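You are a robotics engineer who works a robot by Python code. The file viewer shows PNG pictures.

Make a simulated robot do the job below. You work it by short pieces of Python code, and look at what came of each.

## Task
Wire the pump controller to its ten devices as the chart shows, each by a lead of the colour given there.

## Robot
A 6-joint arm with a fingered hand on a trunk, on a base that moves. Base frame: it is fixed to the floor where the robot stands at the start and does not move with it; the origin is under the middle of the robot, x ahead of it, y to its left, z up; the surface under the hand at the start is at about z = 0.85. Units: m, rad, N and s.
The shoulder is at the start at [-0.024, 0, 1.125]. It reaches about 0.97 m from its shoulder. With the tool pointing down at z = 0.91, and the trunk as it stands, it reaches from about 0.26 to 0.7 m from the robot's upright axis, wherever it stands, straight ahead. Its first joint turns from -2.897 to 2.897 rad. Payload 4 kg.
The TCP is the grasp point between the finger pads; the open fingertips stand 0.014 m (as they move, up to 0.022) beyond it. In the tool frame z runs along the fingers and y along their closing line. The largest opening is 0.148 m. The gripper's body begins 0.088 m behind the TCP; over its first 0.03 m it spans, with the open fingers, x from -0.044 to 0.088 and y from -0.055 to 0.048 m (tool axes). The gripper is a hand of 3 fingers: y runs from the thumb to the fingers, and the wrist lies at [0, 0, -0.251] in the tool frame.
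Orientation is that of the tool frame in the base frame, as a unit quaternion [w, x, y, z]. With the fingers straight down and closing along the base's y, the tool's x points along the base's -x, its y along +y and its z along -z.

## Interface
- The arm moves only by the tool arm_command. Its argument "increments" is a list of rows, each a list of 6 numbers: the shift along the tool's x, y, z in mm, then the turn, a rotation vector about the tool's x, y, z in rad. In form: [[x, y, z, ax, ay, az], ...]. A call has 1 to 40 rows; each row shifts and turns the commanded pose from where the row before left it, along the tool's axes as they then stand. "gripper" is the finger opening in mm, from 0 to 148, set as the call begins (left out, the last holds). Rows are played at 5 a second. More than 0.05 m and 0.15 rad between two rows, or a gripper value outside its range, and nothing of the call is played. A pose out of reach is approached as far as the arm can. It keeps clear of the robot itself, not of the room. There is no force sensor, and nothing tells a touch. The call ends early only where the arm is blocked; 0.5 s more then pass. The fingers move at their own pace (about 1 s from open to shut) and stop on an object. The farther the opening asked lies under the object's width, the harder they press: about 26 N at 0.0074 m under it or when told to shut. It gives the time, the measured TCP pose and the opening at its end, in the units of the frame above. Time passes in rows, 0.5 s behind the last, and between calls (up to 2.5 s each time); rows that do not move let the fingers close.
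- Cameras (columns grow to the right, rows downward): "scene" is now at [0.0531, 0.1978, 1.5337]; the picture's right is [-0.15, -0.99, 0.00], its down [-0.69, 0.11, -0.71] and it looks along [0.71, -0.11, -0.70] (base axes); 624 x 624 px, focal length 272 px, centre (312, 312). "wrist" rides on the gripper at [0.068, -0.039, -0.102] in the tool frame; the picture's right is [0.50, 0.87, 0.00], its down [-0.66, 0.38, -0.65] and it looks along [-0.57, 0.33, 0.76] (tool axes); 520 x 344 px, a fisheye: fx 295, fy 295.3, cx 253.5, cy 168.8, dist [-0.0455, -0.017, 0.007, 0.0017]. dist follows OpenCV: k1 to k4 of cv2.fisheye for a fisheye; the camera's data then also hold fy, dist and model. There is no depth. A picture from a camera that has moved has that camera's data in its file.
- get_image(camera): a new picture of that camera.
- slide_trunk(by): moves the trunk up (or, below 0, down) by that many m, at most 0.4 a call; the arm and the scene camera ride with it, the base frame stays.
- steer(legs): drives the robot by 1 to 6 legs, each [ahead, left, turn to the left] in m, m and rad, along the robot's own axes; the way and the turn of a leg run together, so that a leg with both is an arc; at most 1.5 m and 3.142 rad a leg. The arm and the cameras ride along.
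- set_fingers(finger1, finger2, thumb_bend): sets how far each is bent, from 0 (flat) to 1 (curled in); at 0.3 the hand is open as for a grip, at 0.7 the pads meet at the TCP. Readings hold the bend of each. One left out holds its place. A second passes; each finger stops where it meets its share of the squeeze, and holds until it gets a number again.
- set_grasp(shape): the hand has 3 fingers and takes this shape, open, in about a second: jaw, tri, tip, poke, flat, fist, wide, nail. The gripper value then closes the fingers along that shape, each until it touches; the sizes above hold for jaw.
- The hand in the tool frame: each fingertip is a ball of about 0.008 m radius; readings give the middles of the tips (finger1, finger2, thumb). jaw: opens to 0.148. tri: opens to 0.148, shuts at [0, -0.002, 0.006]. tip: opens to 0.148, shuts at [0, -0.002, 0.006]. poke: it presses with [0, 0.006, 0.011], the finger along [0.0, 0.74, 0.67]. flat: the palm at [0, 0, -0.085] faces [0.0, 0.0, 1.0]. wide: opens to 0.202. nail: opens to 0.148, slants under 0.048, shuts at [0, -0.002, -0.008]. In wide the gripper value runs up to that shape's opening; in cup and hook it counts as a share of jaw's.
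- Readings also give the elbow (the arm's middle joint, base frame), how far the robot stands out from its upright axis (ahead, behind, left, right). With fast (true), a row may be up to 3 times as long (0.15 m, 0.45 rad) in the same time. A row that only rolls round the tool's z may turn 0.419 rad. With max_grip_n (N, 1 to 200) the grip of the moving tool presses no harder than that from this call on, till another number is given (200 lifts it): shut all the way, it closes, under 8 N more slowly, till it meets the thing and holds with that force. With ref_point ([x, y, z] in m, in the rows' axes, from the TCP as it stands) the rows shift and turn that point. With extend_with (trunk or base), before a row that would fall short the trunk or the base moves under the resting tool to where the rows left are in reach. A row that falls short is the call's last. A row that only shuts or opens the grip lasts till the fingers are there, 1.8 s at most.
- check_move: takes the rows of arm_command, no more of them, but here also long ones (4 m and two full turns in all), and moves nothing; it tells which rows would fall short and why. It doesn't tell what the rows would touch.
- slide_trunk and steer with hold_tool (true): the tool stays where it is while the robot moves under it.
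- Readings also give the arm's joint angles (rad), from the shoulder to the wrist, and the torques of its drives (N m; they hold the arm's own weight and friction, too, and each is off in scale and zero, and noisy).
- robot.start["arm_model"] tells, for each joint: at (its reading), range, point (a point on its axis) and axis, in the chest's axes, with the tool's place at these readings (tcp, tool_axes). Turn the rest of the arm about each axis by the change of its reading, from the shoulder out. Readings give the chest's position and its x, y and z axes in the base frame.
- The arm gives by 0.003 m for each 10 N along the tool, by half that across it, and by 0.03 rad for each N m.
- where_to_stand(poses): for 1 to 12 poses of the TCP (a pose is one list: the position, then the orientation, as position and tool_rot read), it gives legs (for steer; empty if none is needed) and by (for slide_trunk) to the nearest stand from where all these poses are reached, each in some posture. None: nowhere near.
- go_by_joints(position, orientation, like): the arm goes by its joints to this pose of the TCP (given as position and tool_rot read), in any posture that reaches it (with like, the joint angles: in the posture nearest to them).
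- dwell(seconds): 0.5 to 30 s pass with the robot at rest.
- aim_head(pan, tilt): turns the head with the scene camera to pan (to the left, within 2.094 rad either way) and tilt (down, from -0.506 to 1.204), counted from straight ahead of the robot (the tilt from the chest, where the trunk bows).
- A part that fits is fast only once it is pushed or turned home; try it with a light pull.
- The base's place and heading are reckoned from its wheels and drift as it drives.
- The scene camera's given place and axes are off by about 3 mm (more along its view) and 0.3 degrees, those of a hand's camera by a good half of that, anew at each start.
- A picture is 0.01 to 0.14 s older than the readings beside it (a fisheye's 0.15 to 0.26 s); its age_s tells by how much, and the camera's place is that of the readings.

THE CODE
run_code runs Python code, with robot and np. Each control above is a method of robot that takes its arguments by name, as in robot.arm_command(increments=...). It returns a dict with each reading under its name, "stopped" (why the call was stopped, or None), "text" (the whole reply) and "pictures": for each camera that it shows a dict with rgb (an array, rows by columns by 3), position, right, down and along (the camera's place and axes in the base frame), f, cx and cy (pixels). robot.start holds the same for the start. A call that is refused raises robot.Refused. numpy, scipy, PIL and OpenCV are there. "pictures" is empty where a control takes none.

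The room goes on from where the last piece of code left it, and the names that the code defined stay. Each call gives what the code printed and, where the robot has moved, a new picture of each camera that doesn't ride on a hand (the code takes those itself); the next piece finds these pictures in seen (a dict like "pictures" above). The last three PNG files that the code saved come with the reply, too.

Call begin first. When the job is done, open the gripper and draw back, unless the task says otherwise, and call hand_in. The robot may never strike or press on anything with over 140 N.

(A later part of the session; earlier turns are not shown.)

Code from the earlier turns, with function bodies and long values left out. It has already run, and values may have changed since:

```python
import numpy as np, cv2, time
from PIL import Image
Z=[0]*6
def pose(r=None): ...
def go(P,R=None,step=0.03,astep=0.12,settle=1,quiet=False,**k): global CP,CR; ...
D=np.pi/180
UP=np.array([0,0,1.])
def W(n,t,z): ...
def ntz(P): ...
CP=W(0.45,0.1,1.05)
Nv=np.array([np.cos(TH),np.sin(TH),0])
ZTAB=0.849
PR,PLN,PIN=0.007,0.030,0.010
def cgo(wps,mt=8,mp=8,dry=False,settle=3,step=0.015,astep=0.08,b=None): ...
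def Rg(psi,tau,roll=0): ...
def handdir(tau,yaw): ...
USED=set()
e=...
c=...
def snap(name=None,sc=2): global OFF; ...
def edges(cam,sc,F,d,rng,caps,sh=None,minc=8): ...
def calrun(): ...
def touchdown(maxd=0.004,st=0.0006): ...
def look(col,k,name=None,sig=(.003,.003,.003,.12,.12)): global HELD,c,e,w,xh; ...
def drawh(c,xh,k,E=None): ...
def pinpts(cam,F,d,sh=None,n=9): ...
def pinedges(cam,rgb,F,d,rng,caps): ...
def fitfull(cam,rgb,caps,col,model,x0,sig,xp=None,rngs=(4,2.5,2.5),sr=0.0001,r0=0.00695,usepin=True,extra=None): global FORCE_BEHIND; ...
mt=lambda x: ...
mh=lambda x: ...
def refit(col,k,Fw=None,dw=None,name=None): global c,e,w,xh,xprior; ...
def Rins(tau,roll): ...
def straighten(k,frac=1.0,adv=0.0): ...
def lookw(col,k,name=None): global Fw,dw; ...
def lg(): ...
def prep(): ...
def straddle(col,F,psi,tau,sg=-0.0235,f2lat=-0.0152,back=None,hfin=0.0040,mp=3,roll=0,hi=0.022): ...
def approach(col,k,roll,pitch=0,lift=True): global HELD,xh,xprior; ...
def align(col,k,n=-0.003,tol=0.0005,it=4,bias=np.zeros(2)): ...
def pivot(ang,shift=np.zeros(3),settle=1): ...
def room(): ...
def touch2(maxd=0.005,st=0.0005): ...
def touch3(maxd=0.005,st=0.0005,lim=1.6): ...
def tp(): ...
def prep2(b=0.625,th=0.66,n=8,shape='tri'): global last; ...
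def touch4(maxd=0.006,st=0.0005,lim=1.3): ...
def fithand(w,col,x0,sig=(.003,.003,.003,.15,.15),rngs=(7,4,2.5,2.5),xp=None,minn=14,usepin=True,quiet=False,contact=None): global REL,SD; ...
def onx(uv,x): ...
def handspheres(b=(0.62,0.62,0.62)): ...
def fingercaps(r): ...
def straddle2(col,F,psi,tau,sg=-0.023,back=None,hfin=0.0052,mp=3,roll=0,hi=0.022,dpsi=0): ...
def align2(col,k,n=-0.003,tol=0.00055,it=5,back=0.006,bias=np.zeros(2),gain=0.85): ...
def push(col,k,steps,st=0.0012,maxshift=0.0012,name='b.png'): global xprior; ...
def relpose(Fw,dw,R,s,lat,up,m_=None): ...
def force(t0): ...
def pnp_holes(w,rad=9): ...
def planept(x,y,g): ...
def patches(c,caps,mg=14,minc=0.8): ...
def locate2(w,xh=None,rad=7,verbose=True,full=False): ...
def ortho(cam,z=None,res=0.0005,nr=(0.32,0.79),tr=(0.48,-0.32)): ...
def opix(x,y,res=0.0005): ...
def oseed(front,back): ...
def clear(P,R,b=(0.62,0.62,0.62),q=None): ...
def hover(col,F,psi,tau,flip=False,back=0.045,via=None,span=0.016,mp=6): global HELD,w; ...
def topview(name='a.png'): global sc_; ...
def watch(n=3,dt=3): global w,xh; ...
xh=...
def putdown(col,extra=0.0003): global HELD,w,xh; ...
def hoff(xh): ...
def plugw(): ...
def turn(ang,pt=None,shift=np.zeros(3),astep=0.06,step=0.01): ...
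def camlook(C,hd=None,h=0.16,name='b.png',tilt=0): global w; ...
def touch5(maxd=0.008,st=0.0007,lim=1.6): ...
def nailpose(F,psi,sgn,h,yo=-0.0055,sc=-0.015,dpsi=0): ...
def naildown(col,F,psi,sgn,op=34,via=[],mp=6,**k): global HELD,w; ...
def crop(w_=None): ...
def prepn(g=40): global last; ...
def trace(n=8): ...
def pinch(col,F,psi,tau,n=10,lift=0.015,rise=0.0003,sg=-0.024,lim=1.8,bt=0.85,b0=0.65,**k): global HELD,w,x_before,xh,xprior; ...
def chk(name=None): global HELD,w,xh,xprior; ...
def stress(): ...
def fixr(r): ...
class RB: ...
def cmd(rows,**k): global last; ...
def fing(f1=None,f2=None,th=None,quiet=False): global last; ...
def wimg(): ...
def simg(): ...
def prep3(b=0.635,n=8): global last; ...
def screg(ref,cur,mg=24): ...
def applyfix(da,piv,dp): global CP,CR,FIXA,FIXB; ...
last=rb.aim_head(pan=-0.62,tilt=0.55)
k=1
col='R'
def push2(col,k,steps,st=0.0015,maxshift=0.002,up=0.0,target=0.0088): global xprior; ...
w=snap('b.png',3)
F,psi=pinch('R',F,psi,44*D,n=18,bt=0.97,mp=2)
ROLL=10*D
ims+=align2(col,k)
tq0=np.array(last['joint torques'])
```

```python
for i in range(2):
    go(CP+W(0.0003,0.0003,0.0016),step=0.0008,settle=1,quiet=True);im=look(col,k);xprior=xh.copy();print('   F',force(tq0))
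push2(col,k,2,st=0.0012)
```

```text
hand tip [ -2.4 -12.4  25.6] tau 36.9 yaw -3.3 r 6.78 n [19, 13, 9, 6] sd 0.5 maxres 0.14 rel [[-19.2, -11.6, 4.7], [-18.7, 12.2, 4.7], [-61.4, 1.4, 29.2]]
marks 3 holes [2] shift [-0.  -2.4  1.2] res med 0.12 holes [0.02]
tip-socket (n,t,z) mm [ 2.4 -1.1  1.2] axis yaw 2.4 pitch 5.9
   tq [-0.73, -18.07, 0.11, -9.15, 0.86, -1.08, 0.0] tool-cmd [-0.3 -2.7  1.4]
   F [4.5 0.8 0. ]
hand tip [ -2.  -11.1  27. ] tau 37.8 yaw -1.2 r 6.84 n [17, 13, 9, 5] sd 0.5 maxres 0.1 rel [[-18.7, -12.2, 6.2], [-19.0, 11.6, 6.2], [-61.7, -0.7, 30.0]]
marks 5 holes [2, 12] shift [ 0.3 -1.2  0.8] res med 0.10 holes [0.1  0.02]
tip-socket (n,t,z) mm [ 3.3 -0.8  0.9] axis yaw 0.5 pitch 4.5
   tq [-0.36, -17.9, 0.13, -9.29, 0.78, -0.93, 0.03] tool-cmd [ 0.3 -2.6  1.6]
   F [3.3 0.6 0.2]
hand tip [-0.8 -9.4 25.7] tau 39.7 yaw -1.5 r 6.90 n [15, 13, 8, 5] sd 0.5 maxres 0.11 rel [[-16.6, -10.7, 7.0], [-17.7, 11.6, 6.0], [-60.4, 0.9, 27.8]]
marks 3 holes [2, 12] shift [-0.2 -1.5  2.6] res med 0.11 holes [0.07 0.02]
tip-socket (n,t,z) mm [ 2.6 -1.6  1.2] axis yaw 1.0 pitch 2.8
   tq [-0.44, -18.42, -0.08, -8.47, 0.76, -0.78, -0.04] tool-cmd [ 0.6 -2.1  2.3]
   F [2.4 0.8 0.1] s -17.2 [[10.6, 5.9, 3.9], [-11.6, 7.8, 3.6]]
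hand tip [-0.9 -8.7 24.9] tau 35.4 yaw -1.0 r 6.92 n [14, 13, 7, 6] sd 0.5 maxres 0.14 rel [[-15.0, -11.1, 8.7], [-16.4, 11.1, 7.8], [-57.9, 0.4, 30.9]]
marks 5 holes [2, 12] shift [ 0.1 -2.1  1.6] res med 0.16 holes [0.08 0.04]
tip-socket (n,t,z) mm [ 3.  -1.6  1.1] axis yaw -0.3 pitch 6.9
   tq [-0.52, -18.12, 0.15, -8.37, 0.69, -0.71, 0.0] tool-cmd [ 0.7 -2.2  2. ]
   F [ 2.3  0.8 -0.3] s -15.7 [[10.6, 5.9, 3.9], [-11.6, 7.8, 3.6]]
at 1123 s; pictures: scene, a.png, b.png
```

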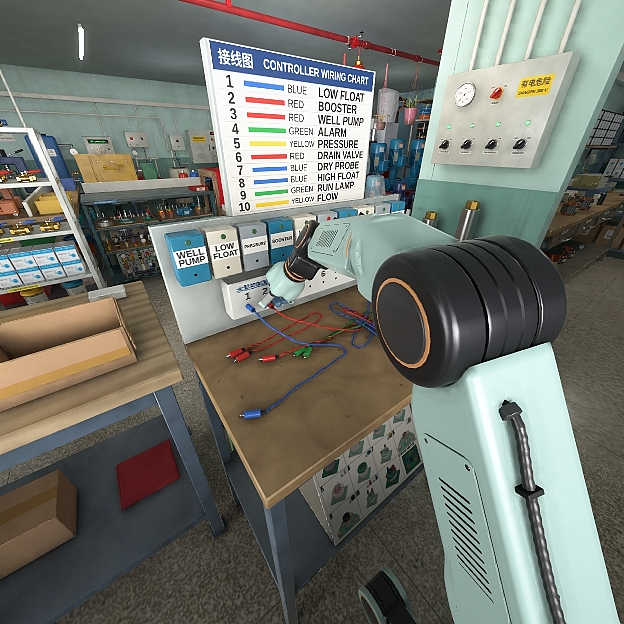

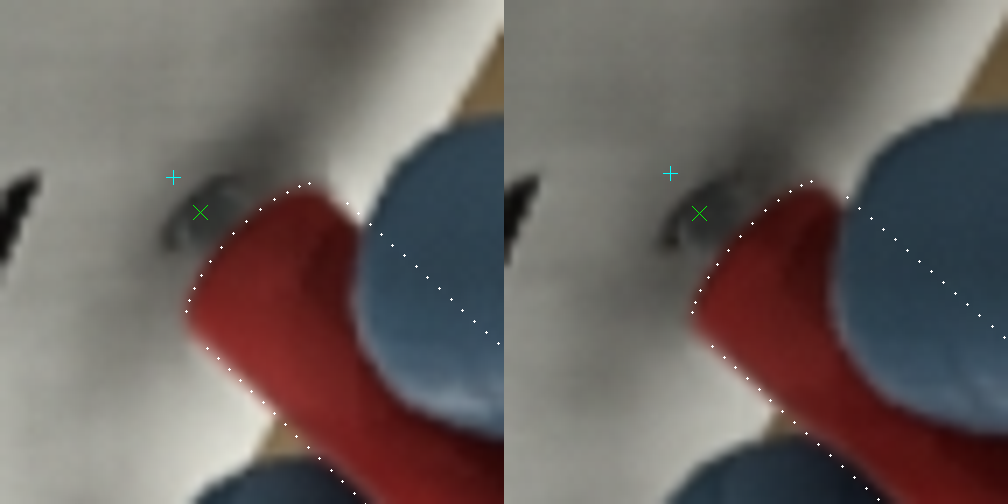

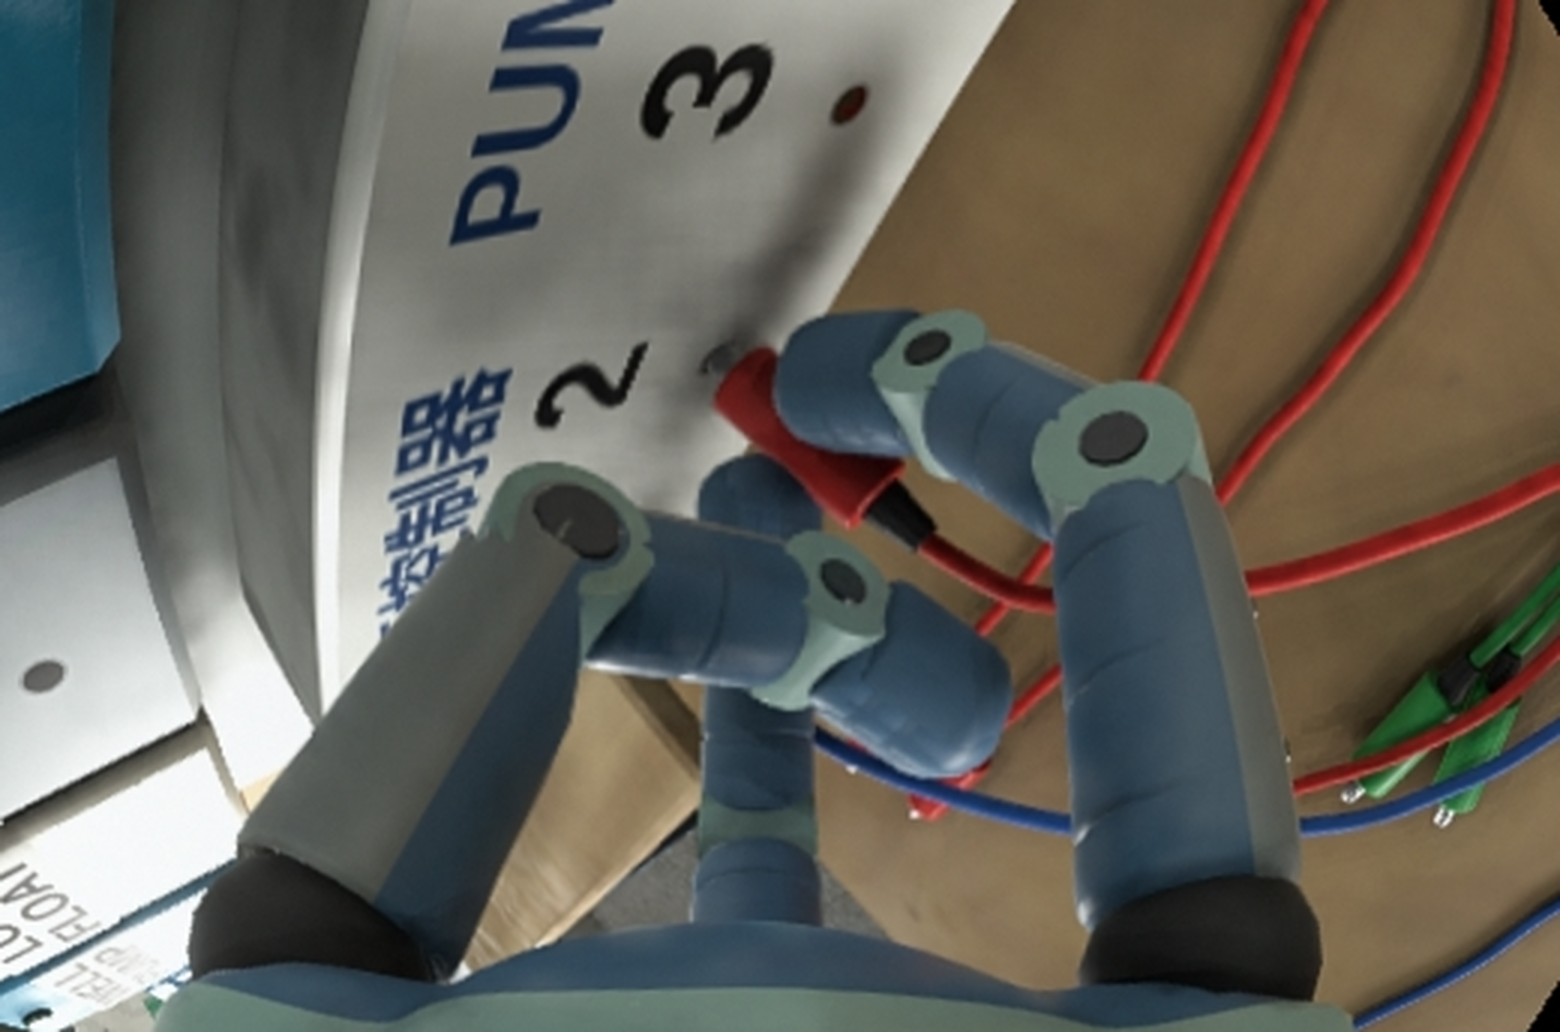

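```python
Fw=w['P']+w['R']@xh[:3];dw=w['R']@handdir(xh[3],xh[4])
cmd([Z],max_grip_n=16);fing(0.615,0.615,None);HELD=None
go(CP-0.008*Nv,step=0.004,settle=2,quiet=True)
im=lookw(col,k,'b.png');Image.fromarray(im).save('a.png')
```

```text
bend [0.61, 0.61, 1.0] [[21.0, 12.0, 5.9], [-21.9, 12.9, 6.6], [0.6, 27.6, -39.1]] 
hand tip [ -1.9 -13.9  30.3] tau 34.6 yaw -1.9 r 6.84 n [47, 13, 9, 6] sd 0.4 maxres 0.12 rel [[-26.6, -21.7, 5.4], [-25.5, 21.2, 4.3], [-64.2, 0.7, 31.6]]
marks 5 holes [2, 12] shift [-0.4 -1.5  1.8] res med 0.08 holes [0.05 0.01]
tip-socket (n,t,z) mm [ 3.1 -0.7  0.9] axis yaw 0.5 pitch 7.8
   tq [0.24, -17.77, 0.28, -8.13, 0.37, -0.41, 0.03] tool-cmd [ 1.4 -2.4  2.1]
at 1126 s; pictures: scene, b.png, a.png
```

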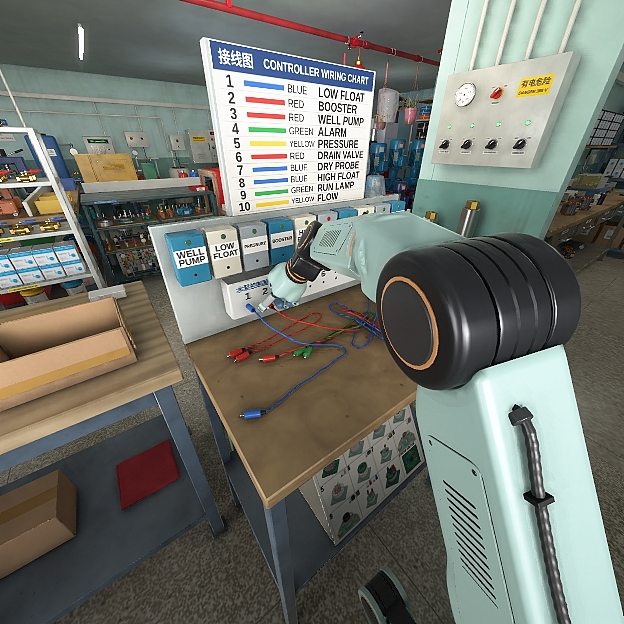

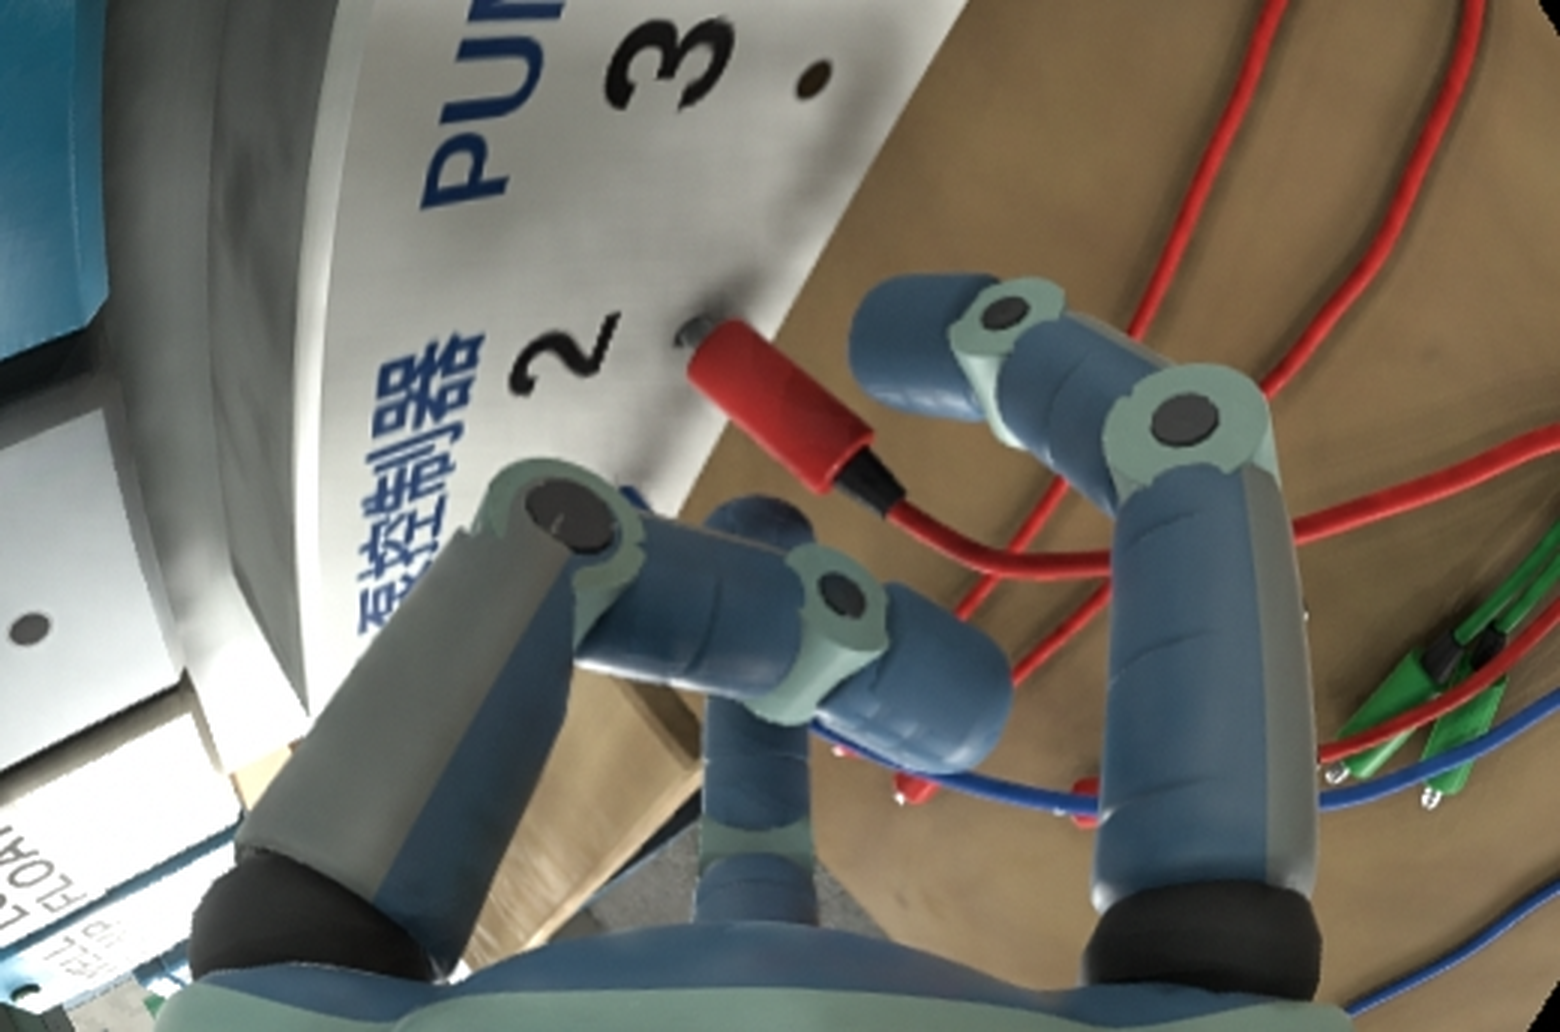

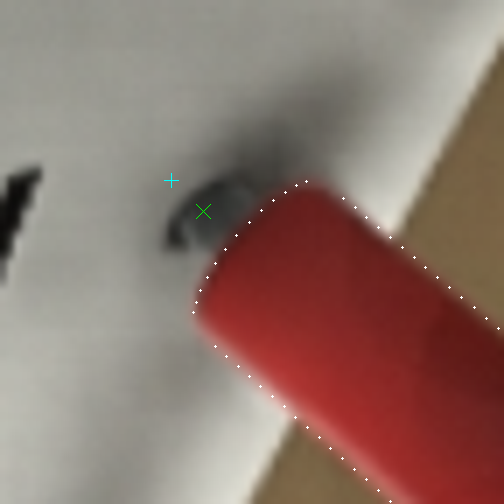

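```python
def toRelief(col,k,roll,tau=48*D,s=-0.0385):
    global Fw
    R=Rins(tau,roll);ims=[]
    for i in range(3):
        Ft=Fw-0.7*W(0,e[1],e[2]);P=relpose(Ft,dw,R,s,0,0)+(CP-w['P'])
        if i and np.linalg.norm(P-CP)<0.0012: break
        go(P,R,step=0.004,astep=0.04,settle=2,quiet=True);ims.append(lookw(col,k))
    return ims
ims=toRelief(col,k,ROLL)
tq0=np.array(last['joint torques']);cmd([Z],max_grip_n=16);fing(0.70,0.70,None);cmd([Z]*2);lg();ims.append(lookw(col,k,'b.png'))
Image.fromarray(np.hstack(ims[-3:])).save('a.png')
```

```text
hand tip [ -2.4 -29.5  36.6] tau 42.4 yaw -3.5 r 6.83 n [48, 13, 9, 6] sd 1.0 maxres 0.1 rel [[-43.4, -20.2, -5.4], [-41.0, 22.6, -6.5], [-84.9, 2.8, 16.2]]
marks 6 holes [] shift [-0.2 -1.5  1.1] res med 0.15 holes []
tip-socket (n,t,z) mm [3.  0.1 0.3] axis yaw 2.2 pitch 5.9
   tq [0.03, -16.86, 0.26, -8.45, 0.33, -0.27, 0.05] tool-cmd [ 1.4 -2.6  1.7]
hand tip [ -2.3 -28.4  37.9] tau 42.1 yaw -3.5 r 6.84 n [48, 13, 9, 6] sd 1.0 maxres 0.04 rel [[-43.4, -20.1, -3.3], [-41.0, 22.7, -4.4], [-84.8, 3.0, 18.5]]
marks 6 holes [] shift [-0.1 -1.3  0.7] res med 0.15 holes []
tip-socket (n,t,z) mm [3.2 0.2 0.3] axis yaw 2.2 pitch 6.3
   tq [0.13, -16.73, 0.33, -7.91, 0.52, -0.44, -0.02] tool-cmd [ 1.5 -1.8  1.5]
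bend [0.68, 0.68, 1.0] [[8.7, 4.9, 7.7], [-9.9, 5.1, 6.7], [0.5, 29.1, -38.9]] 
   1130.2 [0.68, 0.69, 1.0] [[8.9, 3.7, 7.4], [-7.7, 4.2, 5.6], [-0.3, 26.6, -40.8]] [-0.22, -16.9, 0.39, -8.88, 0.62, -0.7, 0.03]
hand tip [ -2.  -29.1  38. ] tau 46.5 yaw -3.5 r 6.79 n [46, 13, 7, 4] sd 1.3 maxres 0.22 rel [[-36.0, -8.1, -2.8], [-36.6, 8.5, -1.9], [-86.1, 4.2, 13.8]]
marks 6 holes [] shift [ 0.1 -1.3  1.2] res med 0.14 holes []
tip-socket (n,t,z) mm [ 2.5 -0.3  0.7] axis yaw 3.0 pitch 1.8
   tq [-0.22, -16.9, 0.39, -8.88, 0.62, -0.7, 0.03] tool-cmd [ 0.4 -1.9  1.6]
at 1130 s; pictures: scene, b.png, a.png
```

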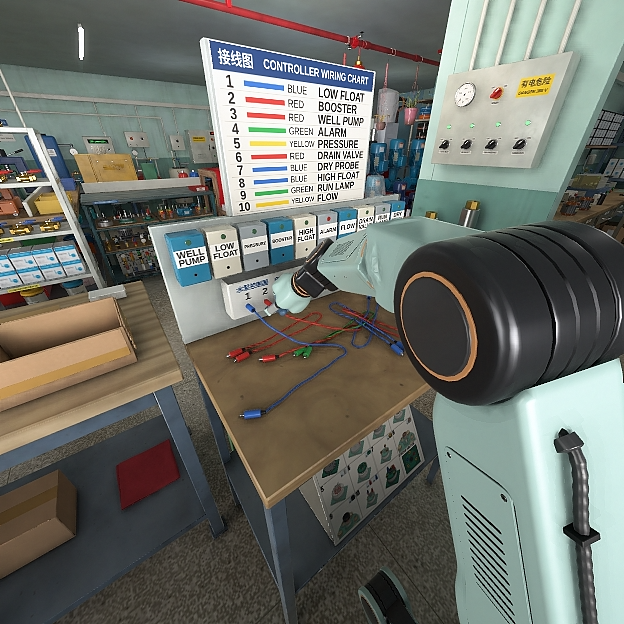

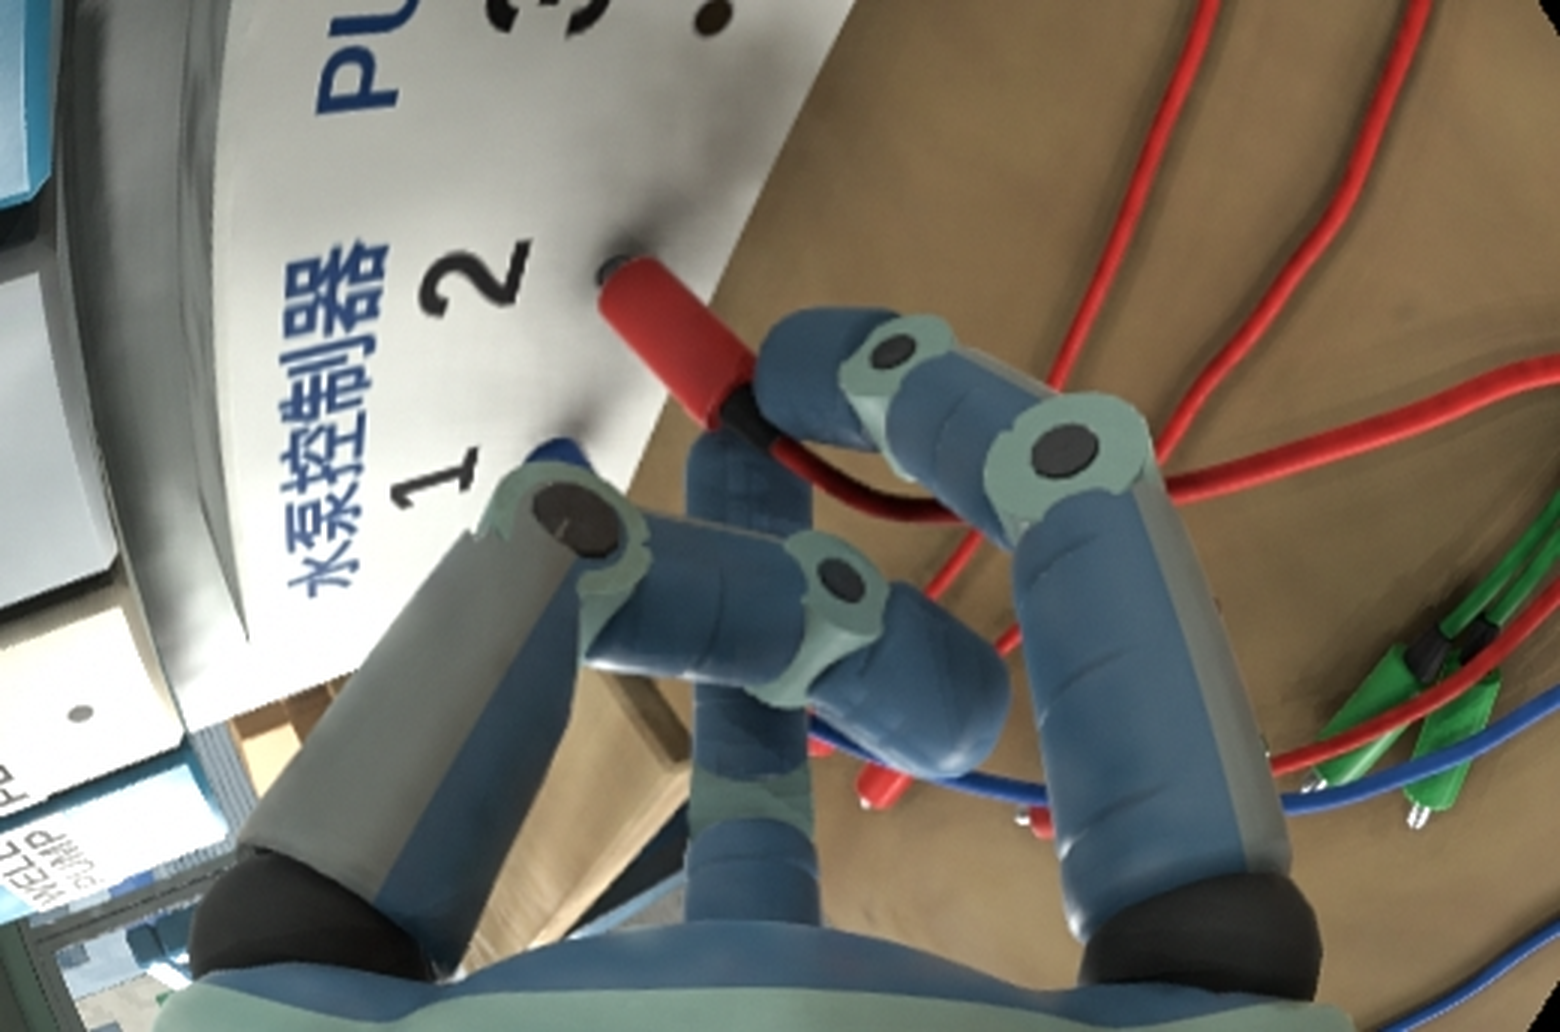

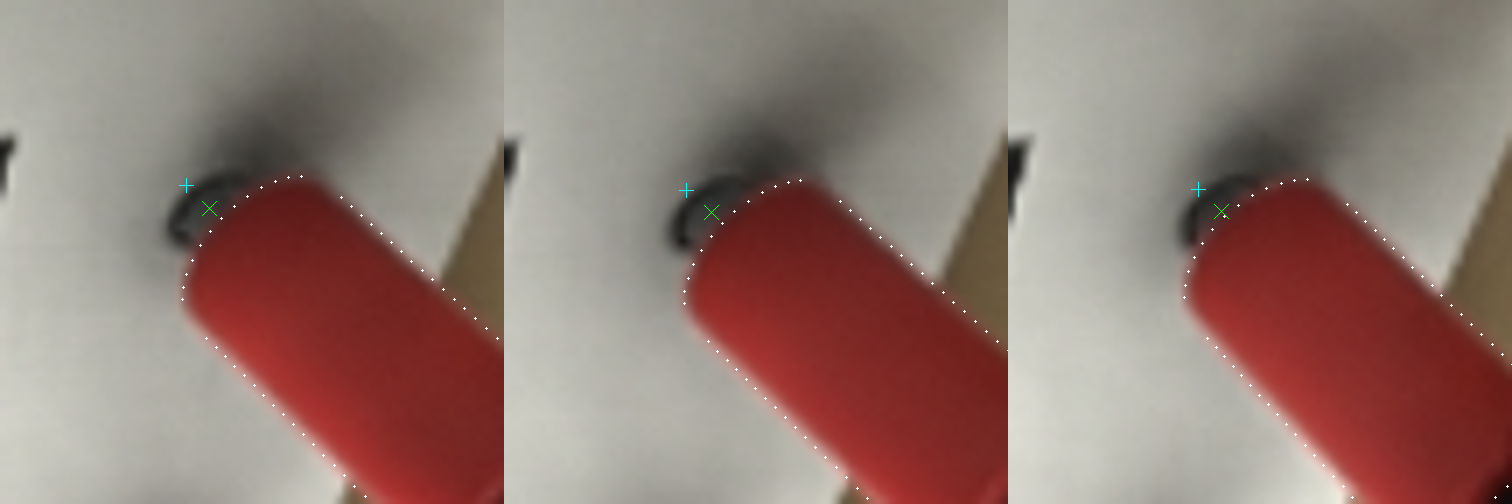

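```python
def drive(col,k,steps=10,st=0.002,fmax=15.5):
    ims=[]
    for i in range(steps):
        d=ntz(c['R']@handdir(xh[3],xh[4]));corr=np.clip(0.04*d[1:]*0.4,-0.0008,0.0008)*(e[0]<0.007)
        go(CP+W(st,corr[0],corr[1]*0.5),step=0.001,settle=1,quiet=True);ims.append(lookw(col,k));f=force(tq0);print('   F',f)
        if f[0]>fmax or REL[:2,0].mean()>-0.027 or abs(REL[:2,2].mean())>0.008: break
    Image.fromarray(np.hstack(ims[-3:])).save('a.png');Image.fromarray(w['rgb']).resize((1560,1032),Image.LANCZOS).save('b.png')
drive(col,k,9)
```

```text
hand tip [ -2.7 -28.4  37.8] tau 45.8 yaw -4.1 r 6.78 n [45, 13, 7, 3] sd 1.3 maxres 0.29 rel [[-36.4, -8.1, -2.4], [-35.4, 8.4, -1.8], [-85.3, 4.4, 15.4]]
marks 6 holes [] shift [ 0.2 -1.8  0.4] res med 0.15 holes []
tip-socket (n,t,z) mm [ 2.7 -0.3  0.7] axis yaw 3.3 pitch 2.7
   tq [-0.75, -17.45, 0.37, -9.55, 0.79, -0.99, 0.09] tool-cmd [-0.9 -3.4  1.5]
   F [3.9 0.  1.1]
hand tip [ -1.2 -27.8  36.8] tau 44.6 yaw -1.8 r 6.78 n [44, 13, 6, 4] sd 1.1 maxres 0.11 rel [[-35.5, -8.9, -1.8], [-35.1, 8.5, -3.0], [-83.9, 2.1, 17.0]]
marks 6 holes [] shift [ 0.1 -1.3  1.7] res med 0.16 holes []
tip-socket (n,t,z) mm [ 3.5 -0.1  0.5] axis yaw 1.0 pitch 3.3
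   tq [-1.01, -17.65, 0.5, -9.85, 1.09, -1.28, -0.01] tool-cmd [-1.  -2.6  1.1]
   F [6.6 0.3 1.3]
hand tip [ -0.3 -26.7  37.5] tau 44.9 yaw -0.1 r 6.80 n [43, 13, 5, 6] sd 1.1 maxres 0.04 rel [[-35.5, -8.2, -3.3], [-35.0, 7.9, -1.9], [-85.1, -0.1, 18.0]]
marks 6 holes [] shift [ 0.4 -1.5  1.4] res med 0.14 holes []
tip-socket (n,t,z) mm [ 4.1 -0.2  0.5] axis yaw -0.7 pitch 2.7
   tq [-1.22, -16.69, 0.15, -10.96, 1.21, -1.51, 0.01] tool-cmd [-2.  -2.3  2.2]
   F [9.4 0.4 1. ]
hand tip [ -0.5 -26.1  37.7] tau 44.1 yaw 0.1 r 6.83 n [41, 13, 4, 6] sd 1.1 maxres 0.07 rel [[-35.3, -8.5, -2.1], [-35.8, 7.3, -1.2], [-82.6, -0.2, 17.9]]
marks 6 holes [] shift [ 0.3 -1.3  1.3] res med 0.13 holes []
tip-socket (n,t,z) mm [ 5.  -0.1  0.4] axis yaw -1.1 pitch 3.4
   tq [-1.2, -17.14, 0.5, -11.58, 1.37, -1.74, 0.02] tool-cmd [-3.  -2.2  2.3]
   F [10.5  0.3  1.8]
hand tip [ -0.1 -25.1  38.7] tau 46.0 yaw 0.3 r 6.86 n [42, 13, 5, 6] sd 1.1 maxres 0.04 rel [[-36.0, -9.1, -2.6], [-36.7, 7.8, -0.3], [-83.1, -0.3, 16.3]]
marks 5 holes [2] shift [0.1 0.1 1.4] res med 0.16 holes [0.06]
tip-socket (n,t,z) mm [ 8.3 -0.1  0.2] axis yaw -0.9 pitch 1.5
   tq [-0.7, -17.08, 0.28, -10.73, 1.2, -1.56, 0.0] tool-cmd [-1.7 -1.8  3.2]
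   F [ 8.5 -0.   1.4]
hand tip [ -0.8 -24.9  38.1] tau 46.3 yaw -1.0 r 6.82 n [41, 13, 5, 5] sd 1.2 maxres 0.07 rel [[-35.6, -8.8, -3.1], [-36.0, 8.1, -0.8], [-82.6, 1.1, 15.6]]
marks 5 holes [2] shift [-0.1 -1.8  1.8] res med 0.15 holes [0.08]
tip-socket (n,t,z) mm [ 8.9 -0.1  0.3] axis yaw 0.4 pitch 1.5
   tq [-1.41, -17.17, 0.28, -10.53, 1.14, -1.83, 0.06] tool-cmd [-2.6 -2.4  2.9]
   F [10.2 -0.4  0.7]
hand tip [ -0.8 -24.5  37.9] tau 45.6 yaw -0.3 r 6.84 n [39, 13, 4, 6] sd 1.2 maxres 0.08 rel [[-35.0, -8.4, -2.3], [-35.7, 7.7, -0.2], [-82.1, 0.1, 16.8]]
marks 4 holes [2] shift [-0.3 -1.4  0.2] res med 0.10 holes [0.05]
tip-socket (n,t,z) mm [9.2 0.1 0.2] axis yaw -0.4 pitch 2.0
   tq [-0.56, -16.19, 0.12, -11.71, 1.31, -2.3, -0.03] tool-cmd [-3.9 -2.3  2.9]
   F [13.1 -1.3  0.7]
hand tip [ -0.8 -23.8  37.2] tau 45.2 yaw -0.3 r 6.83 n [38, 13, 4, 5] sd 1.2 maxres 0.12 rel [[-34.6, -8.0, -2.6], [-35.2, 7.7, -0.0], [-82.7, -0.8, 19.6]]
marks 4 holes [2] shift [-0.3 -1.1 -0.1] res med 0.12 holes [0.08]
tip-socket (n,t,z) mm [ 9.1 -0.   0.3] axis yaw -0.4 pitch 2.3
   tq [-1.33, -15.86, 0.45, -12.09, 1.5, -2.66, 0.0] tool-cmd [-5.  -2.4  3.1]
   F [16.7 -1.1  0.1]
at 1139 s; pictures: scene, a.png, b.png
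```

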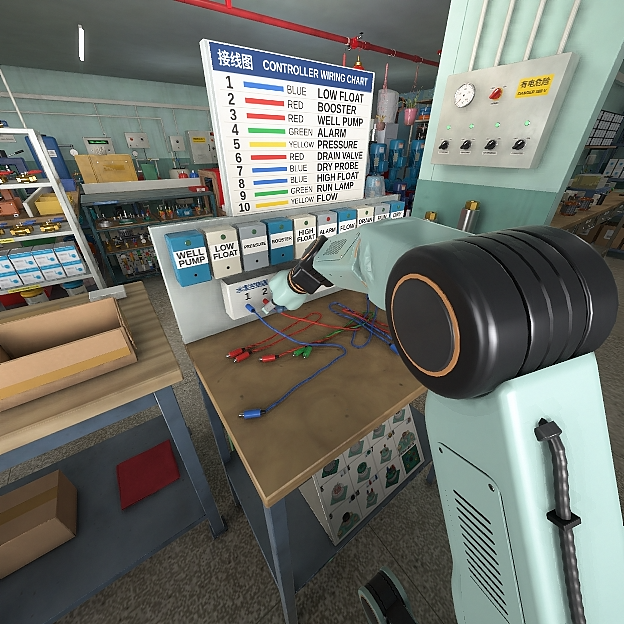

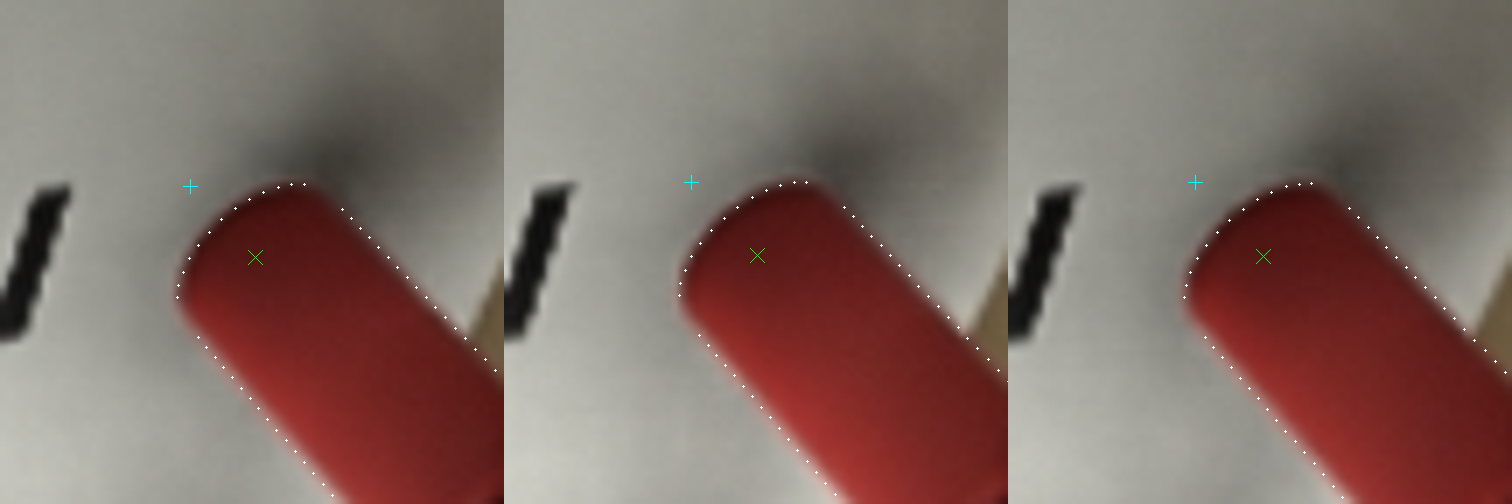

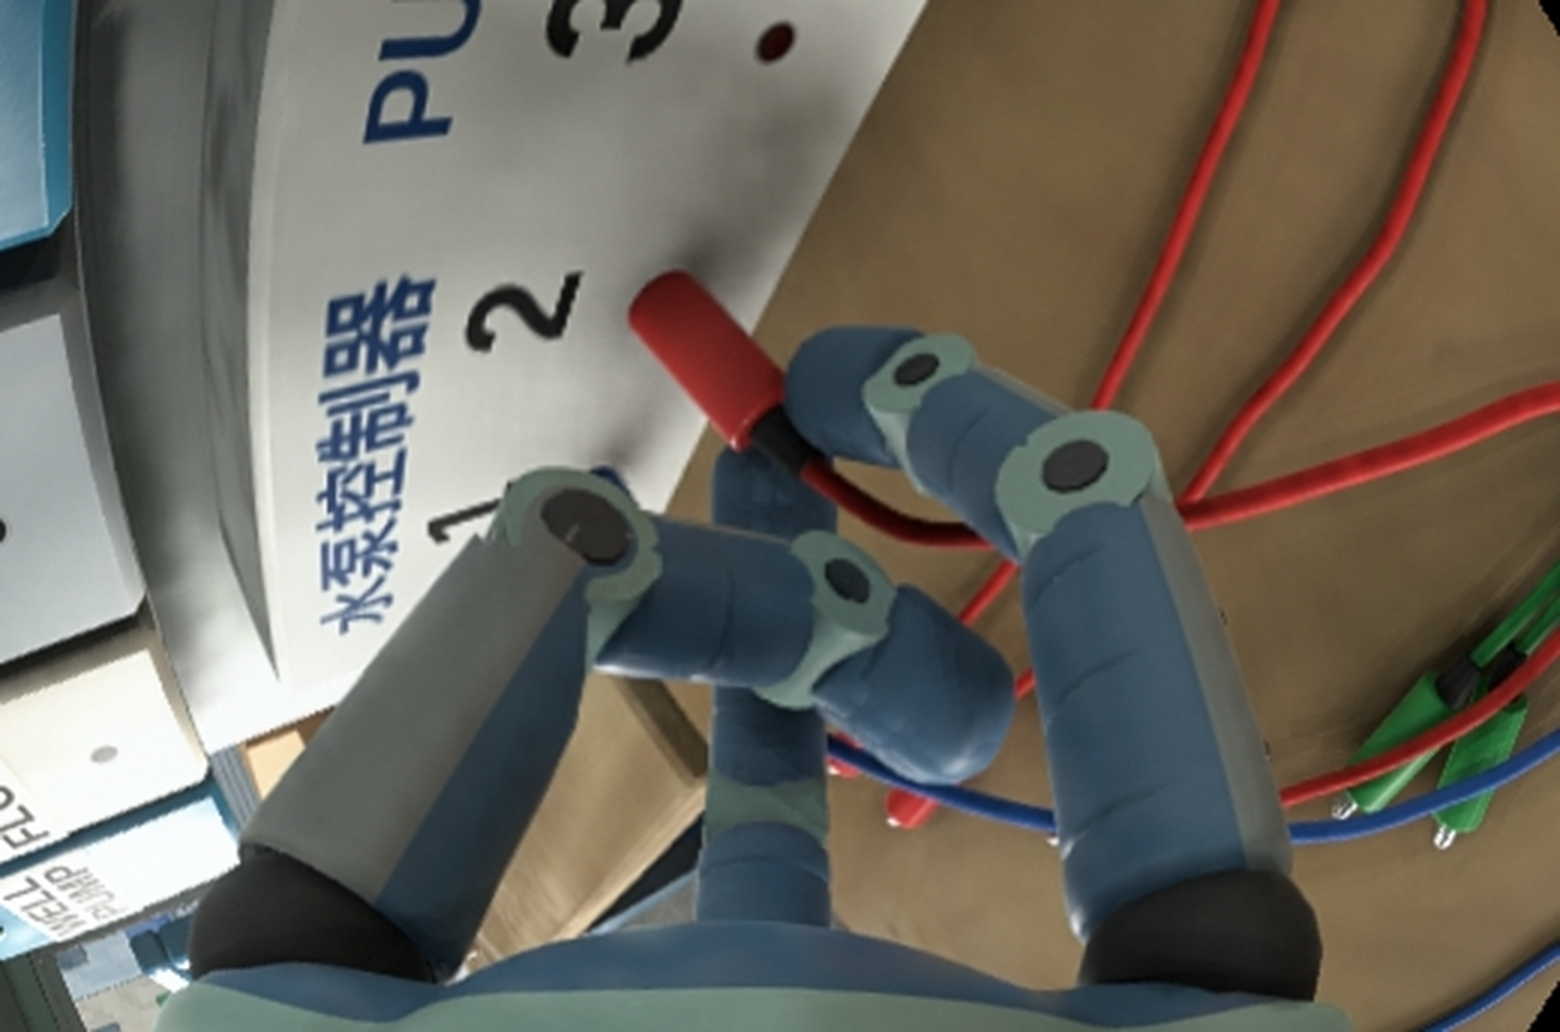

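```python
def release(col,k):
    global HELD
    go(CP-0.007*Nv,step=0.002,settle=1,quiet=True);fing(0.61,0.61,None,quiet=True);HELD=None;cmd([Z]*2);im=lookw(col,k);USED.add(k);DEP[k]=round(e[0]*1000,1)
    go(CP+0.035*UP-0.012*Nv,step=0.012,settle=0,quiet=True);return im
DEP={0:9.5}
im=release(col,k)
def bladepose(C,hd,h,tau=-15*D):
    R=Rg(hd,tau);return np.array([C[0],C[1],ZTAB+0.0105+h])-R@np.array([0,0.004,0.006]),R
fing(0.70,0.70,None)
cgo([(W(0.58,0.28,1.02),Rg(70*D,15*D)),bladepose(W(0.62,0.385,0),195*D,0.07)],settle=2,step=0.02,astep=0.12)
w=snap('b.png',3);ortho(w,res=0.00025,nr=(0.52,0.76),tr=(0.48,0.15)).save('a.png')
```

```text
hand tip [ -1.4 -25.3  37.4] tau 46.7 yaw -0.6 r 6.83 n [48, 13, 9, 6] sd 1.0 maxres 0.09 rel [[-39.9, -22.1, -5.2], [-38.3, 19.8, -5.0], [-82.3, -0.1, 12.9]]
marks 5 holes [2] shift [-0.2 -1.8 -0.2] res med 0.16 holes [0.06]
tip-socket (n,t,z) mm [9.1 0.1 0.1] axis yaw 0.0 pitch 1.2
   tq [0.33, -17.0, 0.05, -7.69, 0.47, -0.41, 0.04] tool-cmd [ 0.8 -2.6  1.6]
bend [0.69, 0.68, 1.0] [[8.9, 4.6, 6.9], [-9.0, 4.5, 7.1], [-0.3, 28.0, -38.1]] 
cgo True 30 rows dip 0 err 0.0000 jump 0.11 table 70.6 tip panel 24.2 tip-plug1 j6 0.69..1.63 qend [-0.03  0.14  0.    1.36  0.    1.14 -0.03]
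at ntz [0.6147 0.3845 0.9347] err [ 0.1 -0.1  0.4] [ 0.2 -4.2  4.6] j [-0.035, 0.138, 0.0, 1.351, 0.002, 1.143, -0.037]
at 1151 s; pictures: scene, b.png, a.png
```

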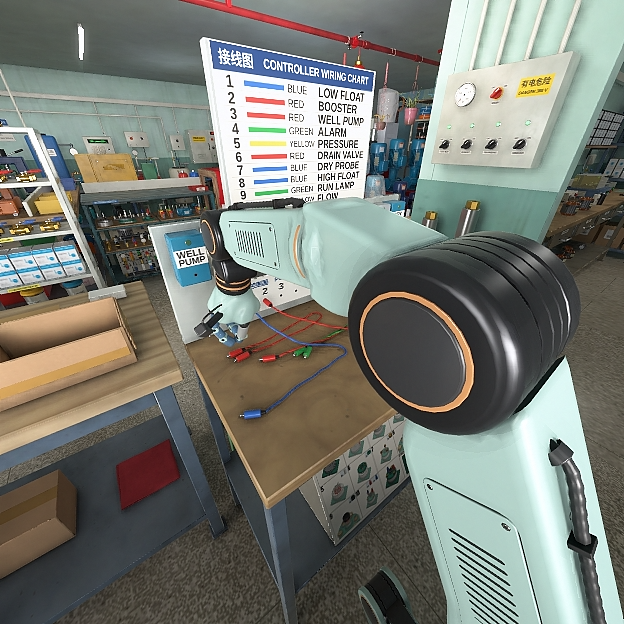

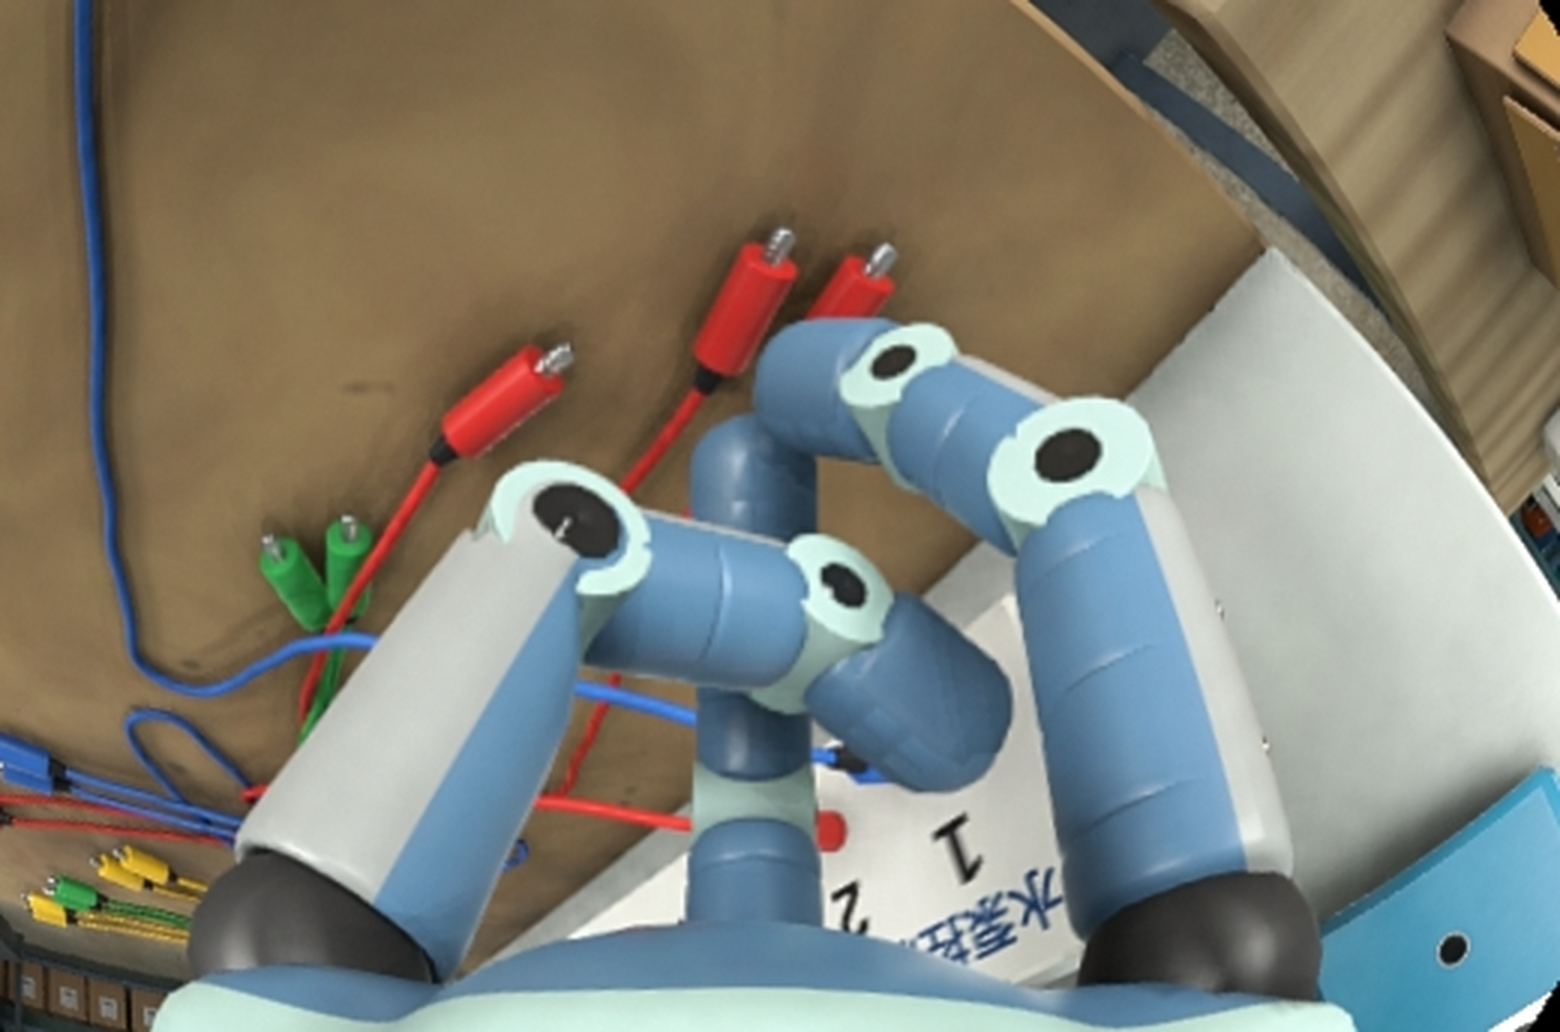

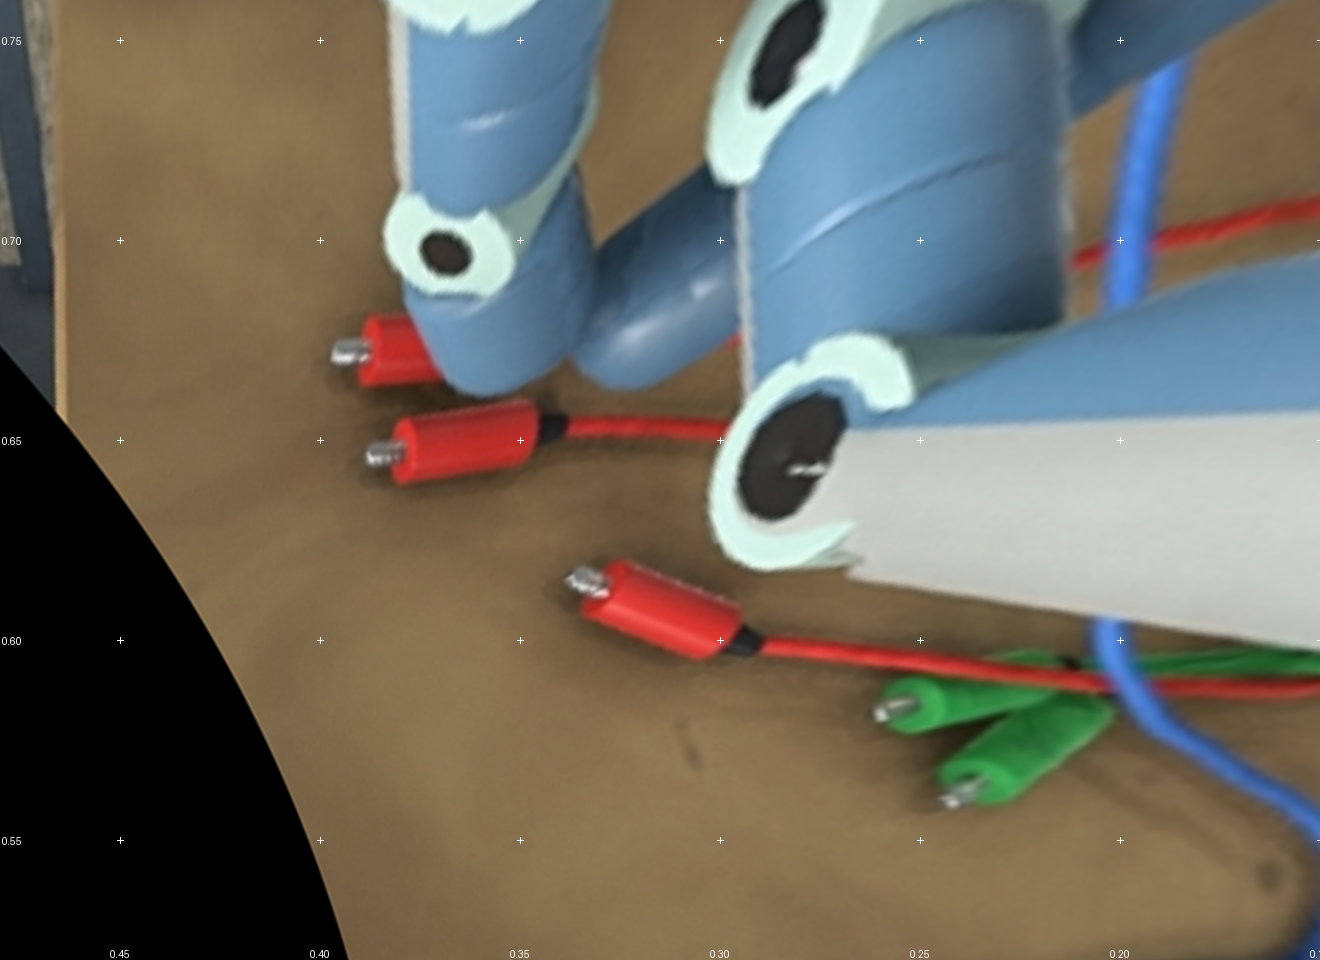

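```python
def sweep(C,hd,moves,h=0.003,tau=-15*D,mp=4,up=0.04):
    "closed fingertips go down at C and are moved through the offsets in moves"
    cgo([bladepose(C,hd,0.022,tau)],settle=1,mt=3,mp=mp,step=0.015);t0=np.array(last['joint torques'])
    P,R=bladepose(C,hd,h,tau);P=P-(pose()[0]-CP)*0.6
    for hh in(0.012,0.008,0.004,0.0):
        go(P+hh*UP,step=0.004,settle=0,quiet=True);f=force(t0);
        if f[2]<-7: print('pressing',f);break
    print('down',force(t0));P0=CP.copy()
    for m_ in moves: go(P0+m_,step=0.006,settle=0,quiet=True)
    print('swept',force(t0));go(CP+up*UP,step=0.015,settle=2,quiet=True)
sweep(W(0.6585,0.372,0),193*D,[W(0.005,0,0),W(-0.05,0.005,0)])
w=snap('b.png',3);topview()
```

```text
cgo True 5 rows dip 0 err 0.0000 jump 0.03 table 23.9 tip panel 26.7 pip-plug0 j6 1.07..1.12 qend [-0.01  0.26  0.    1.3   0.    1.07 -0.02]
at ntz [0.6546 0.3705 0.8869] err [ 1.8 -1.   0.6] [1.3 2.1 4. ] j [-0.005, 0.269, 0.0, 1.286, 0.009, 1.084, -0.033]
down [-0.4  0.2 -0.4]
swept [ 0.3  0.2 -2.3]
at 1161 s; pictures: scene, b.png, a.png
```

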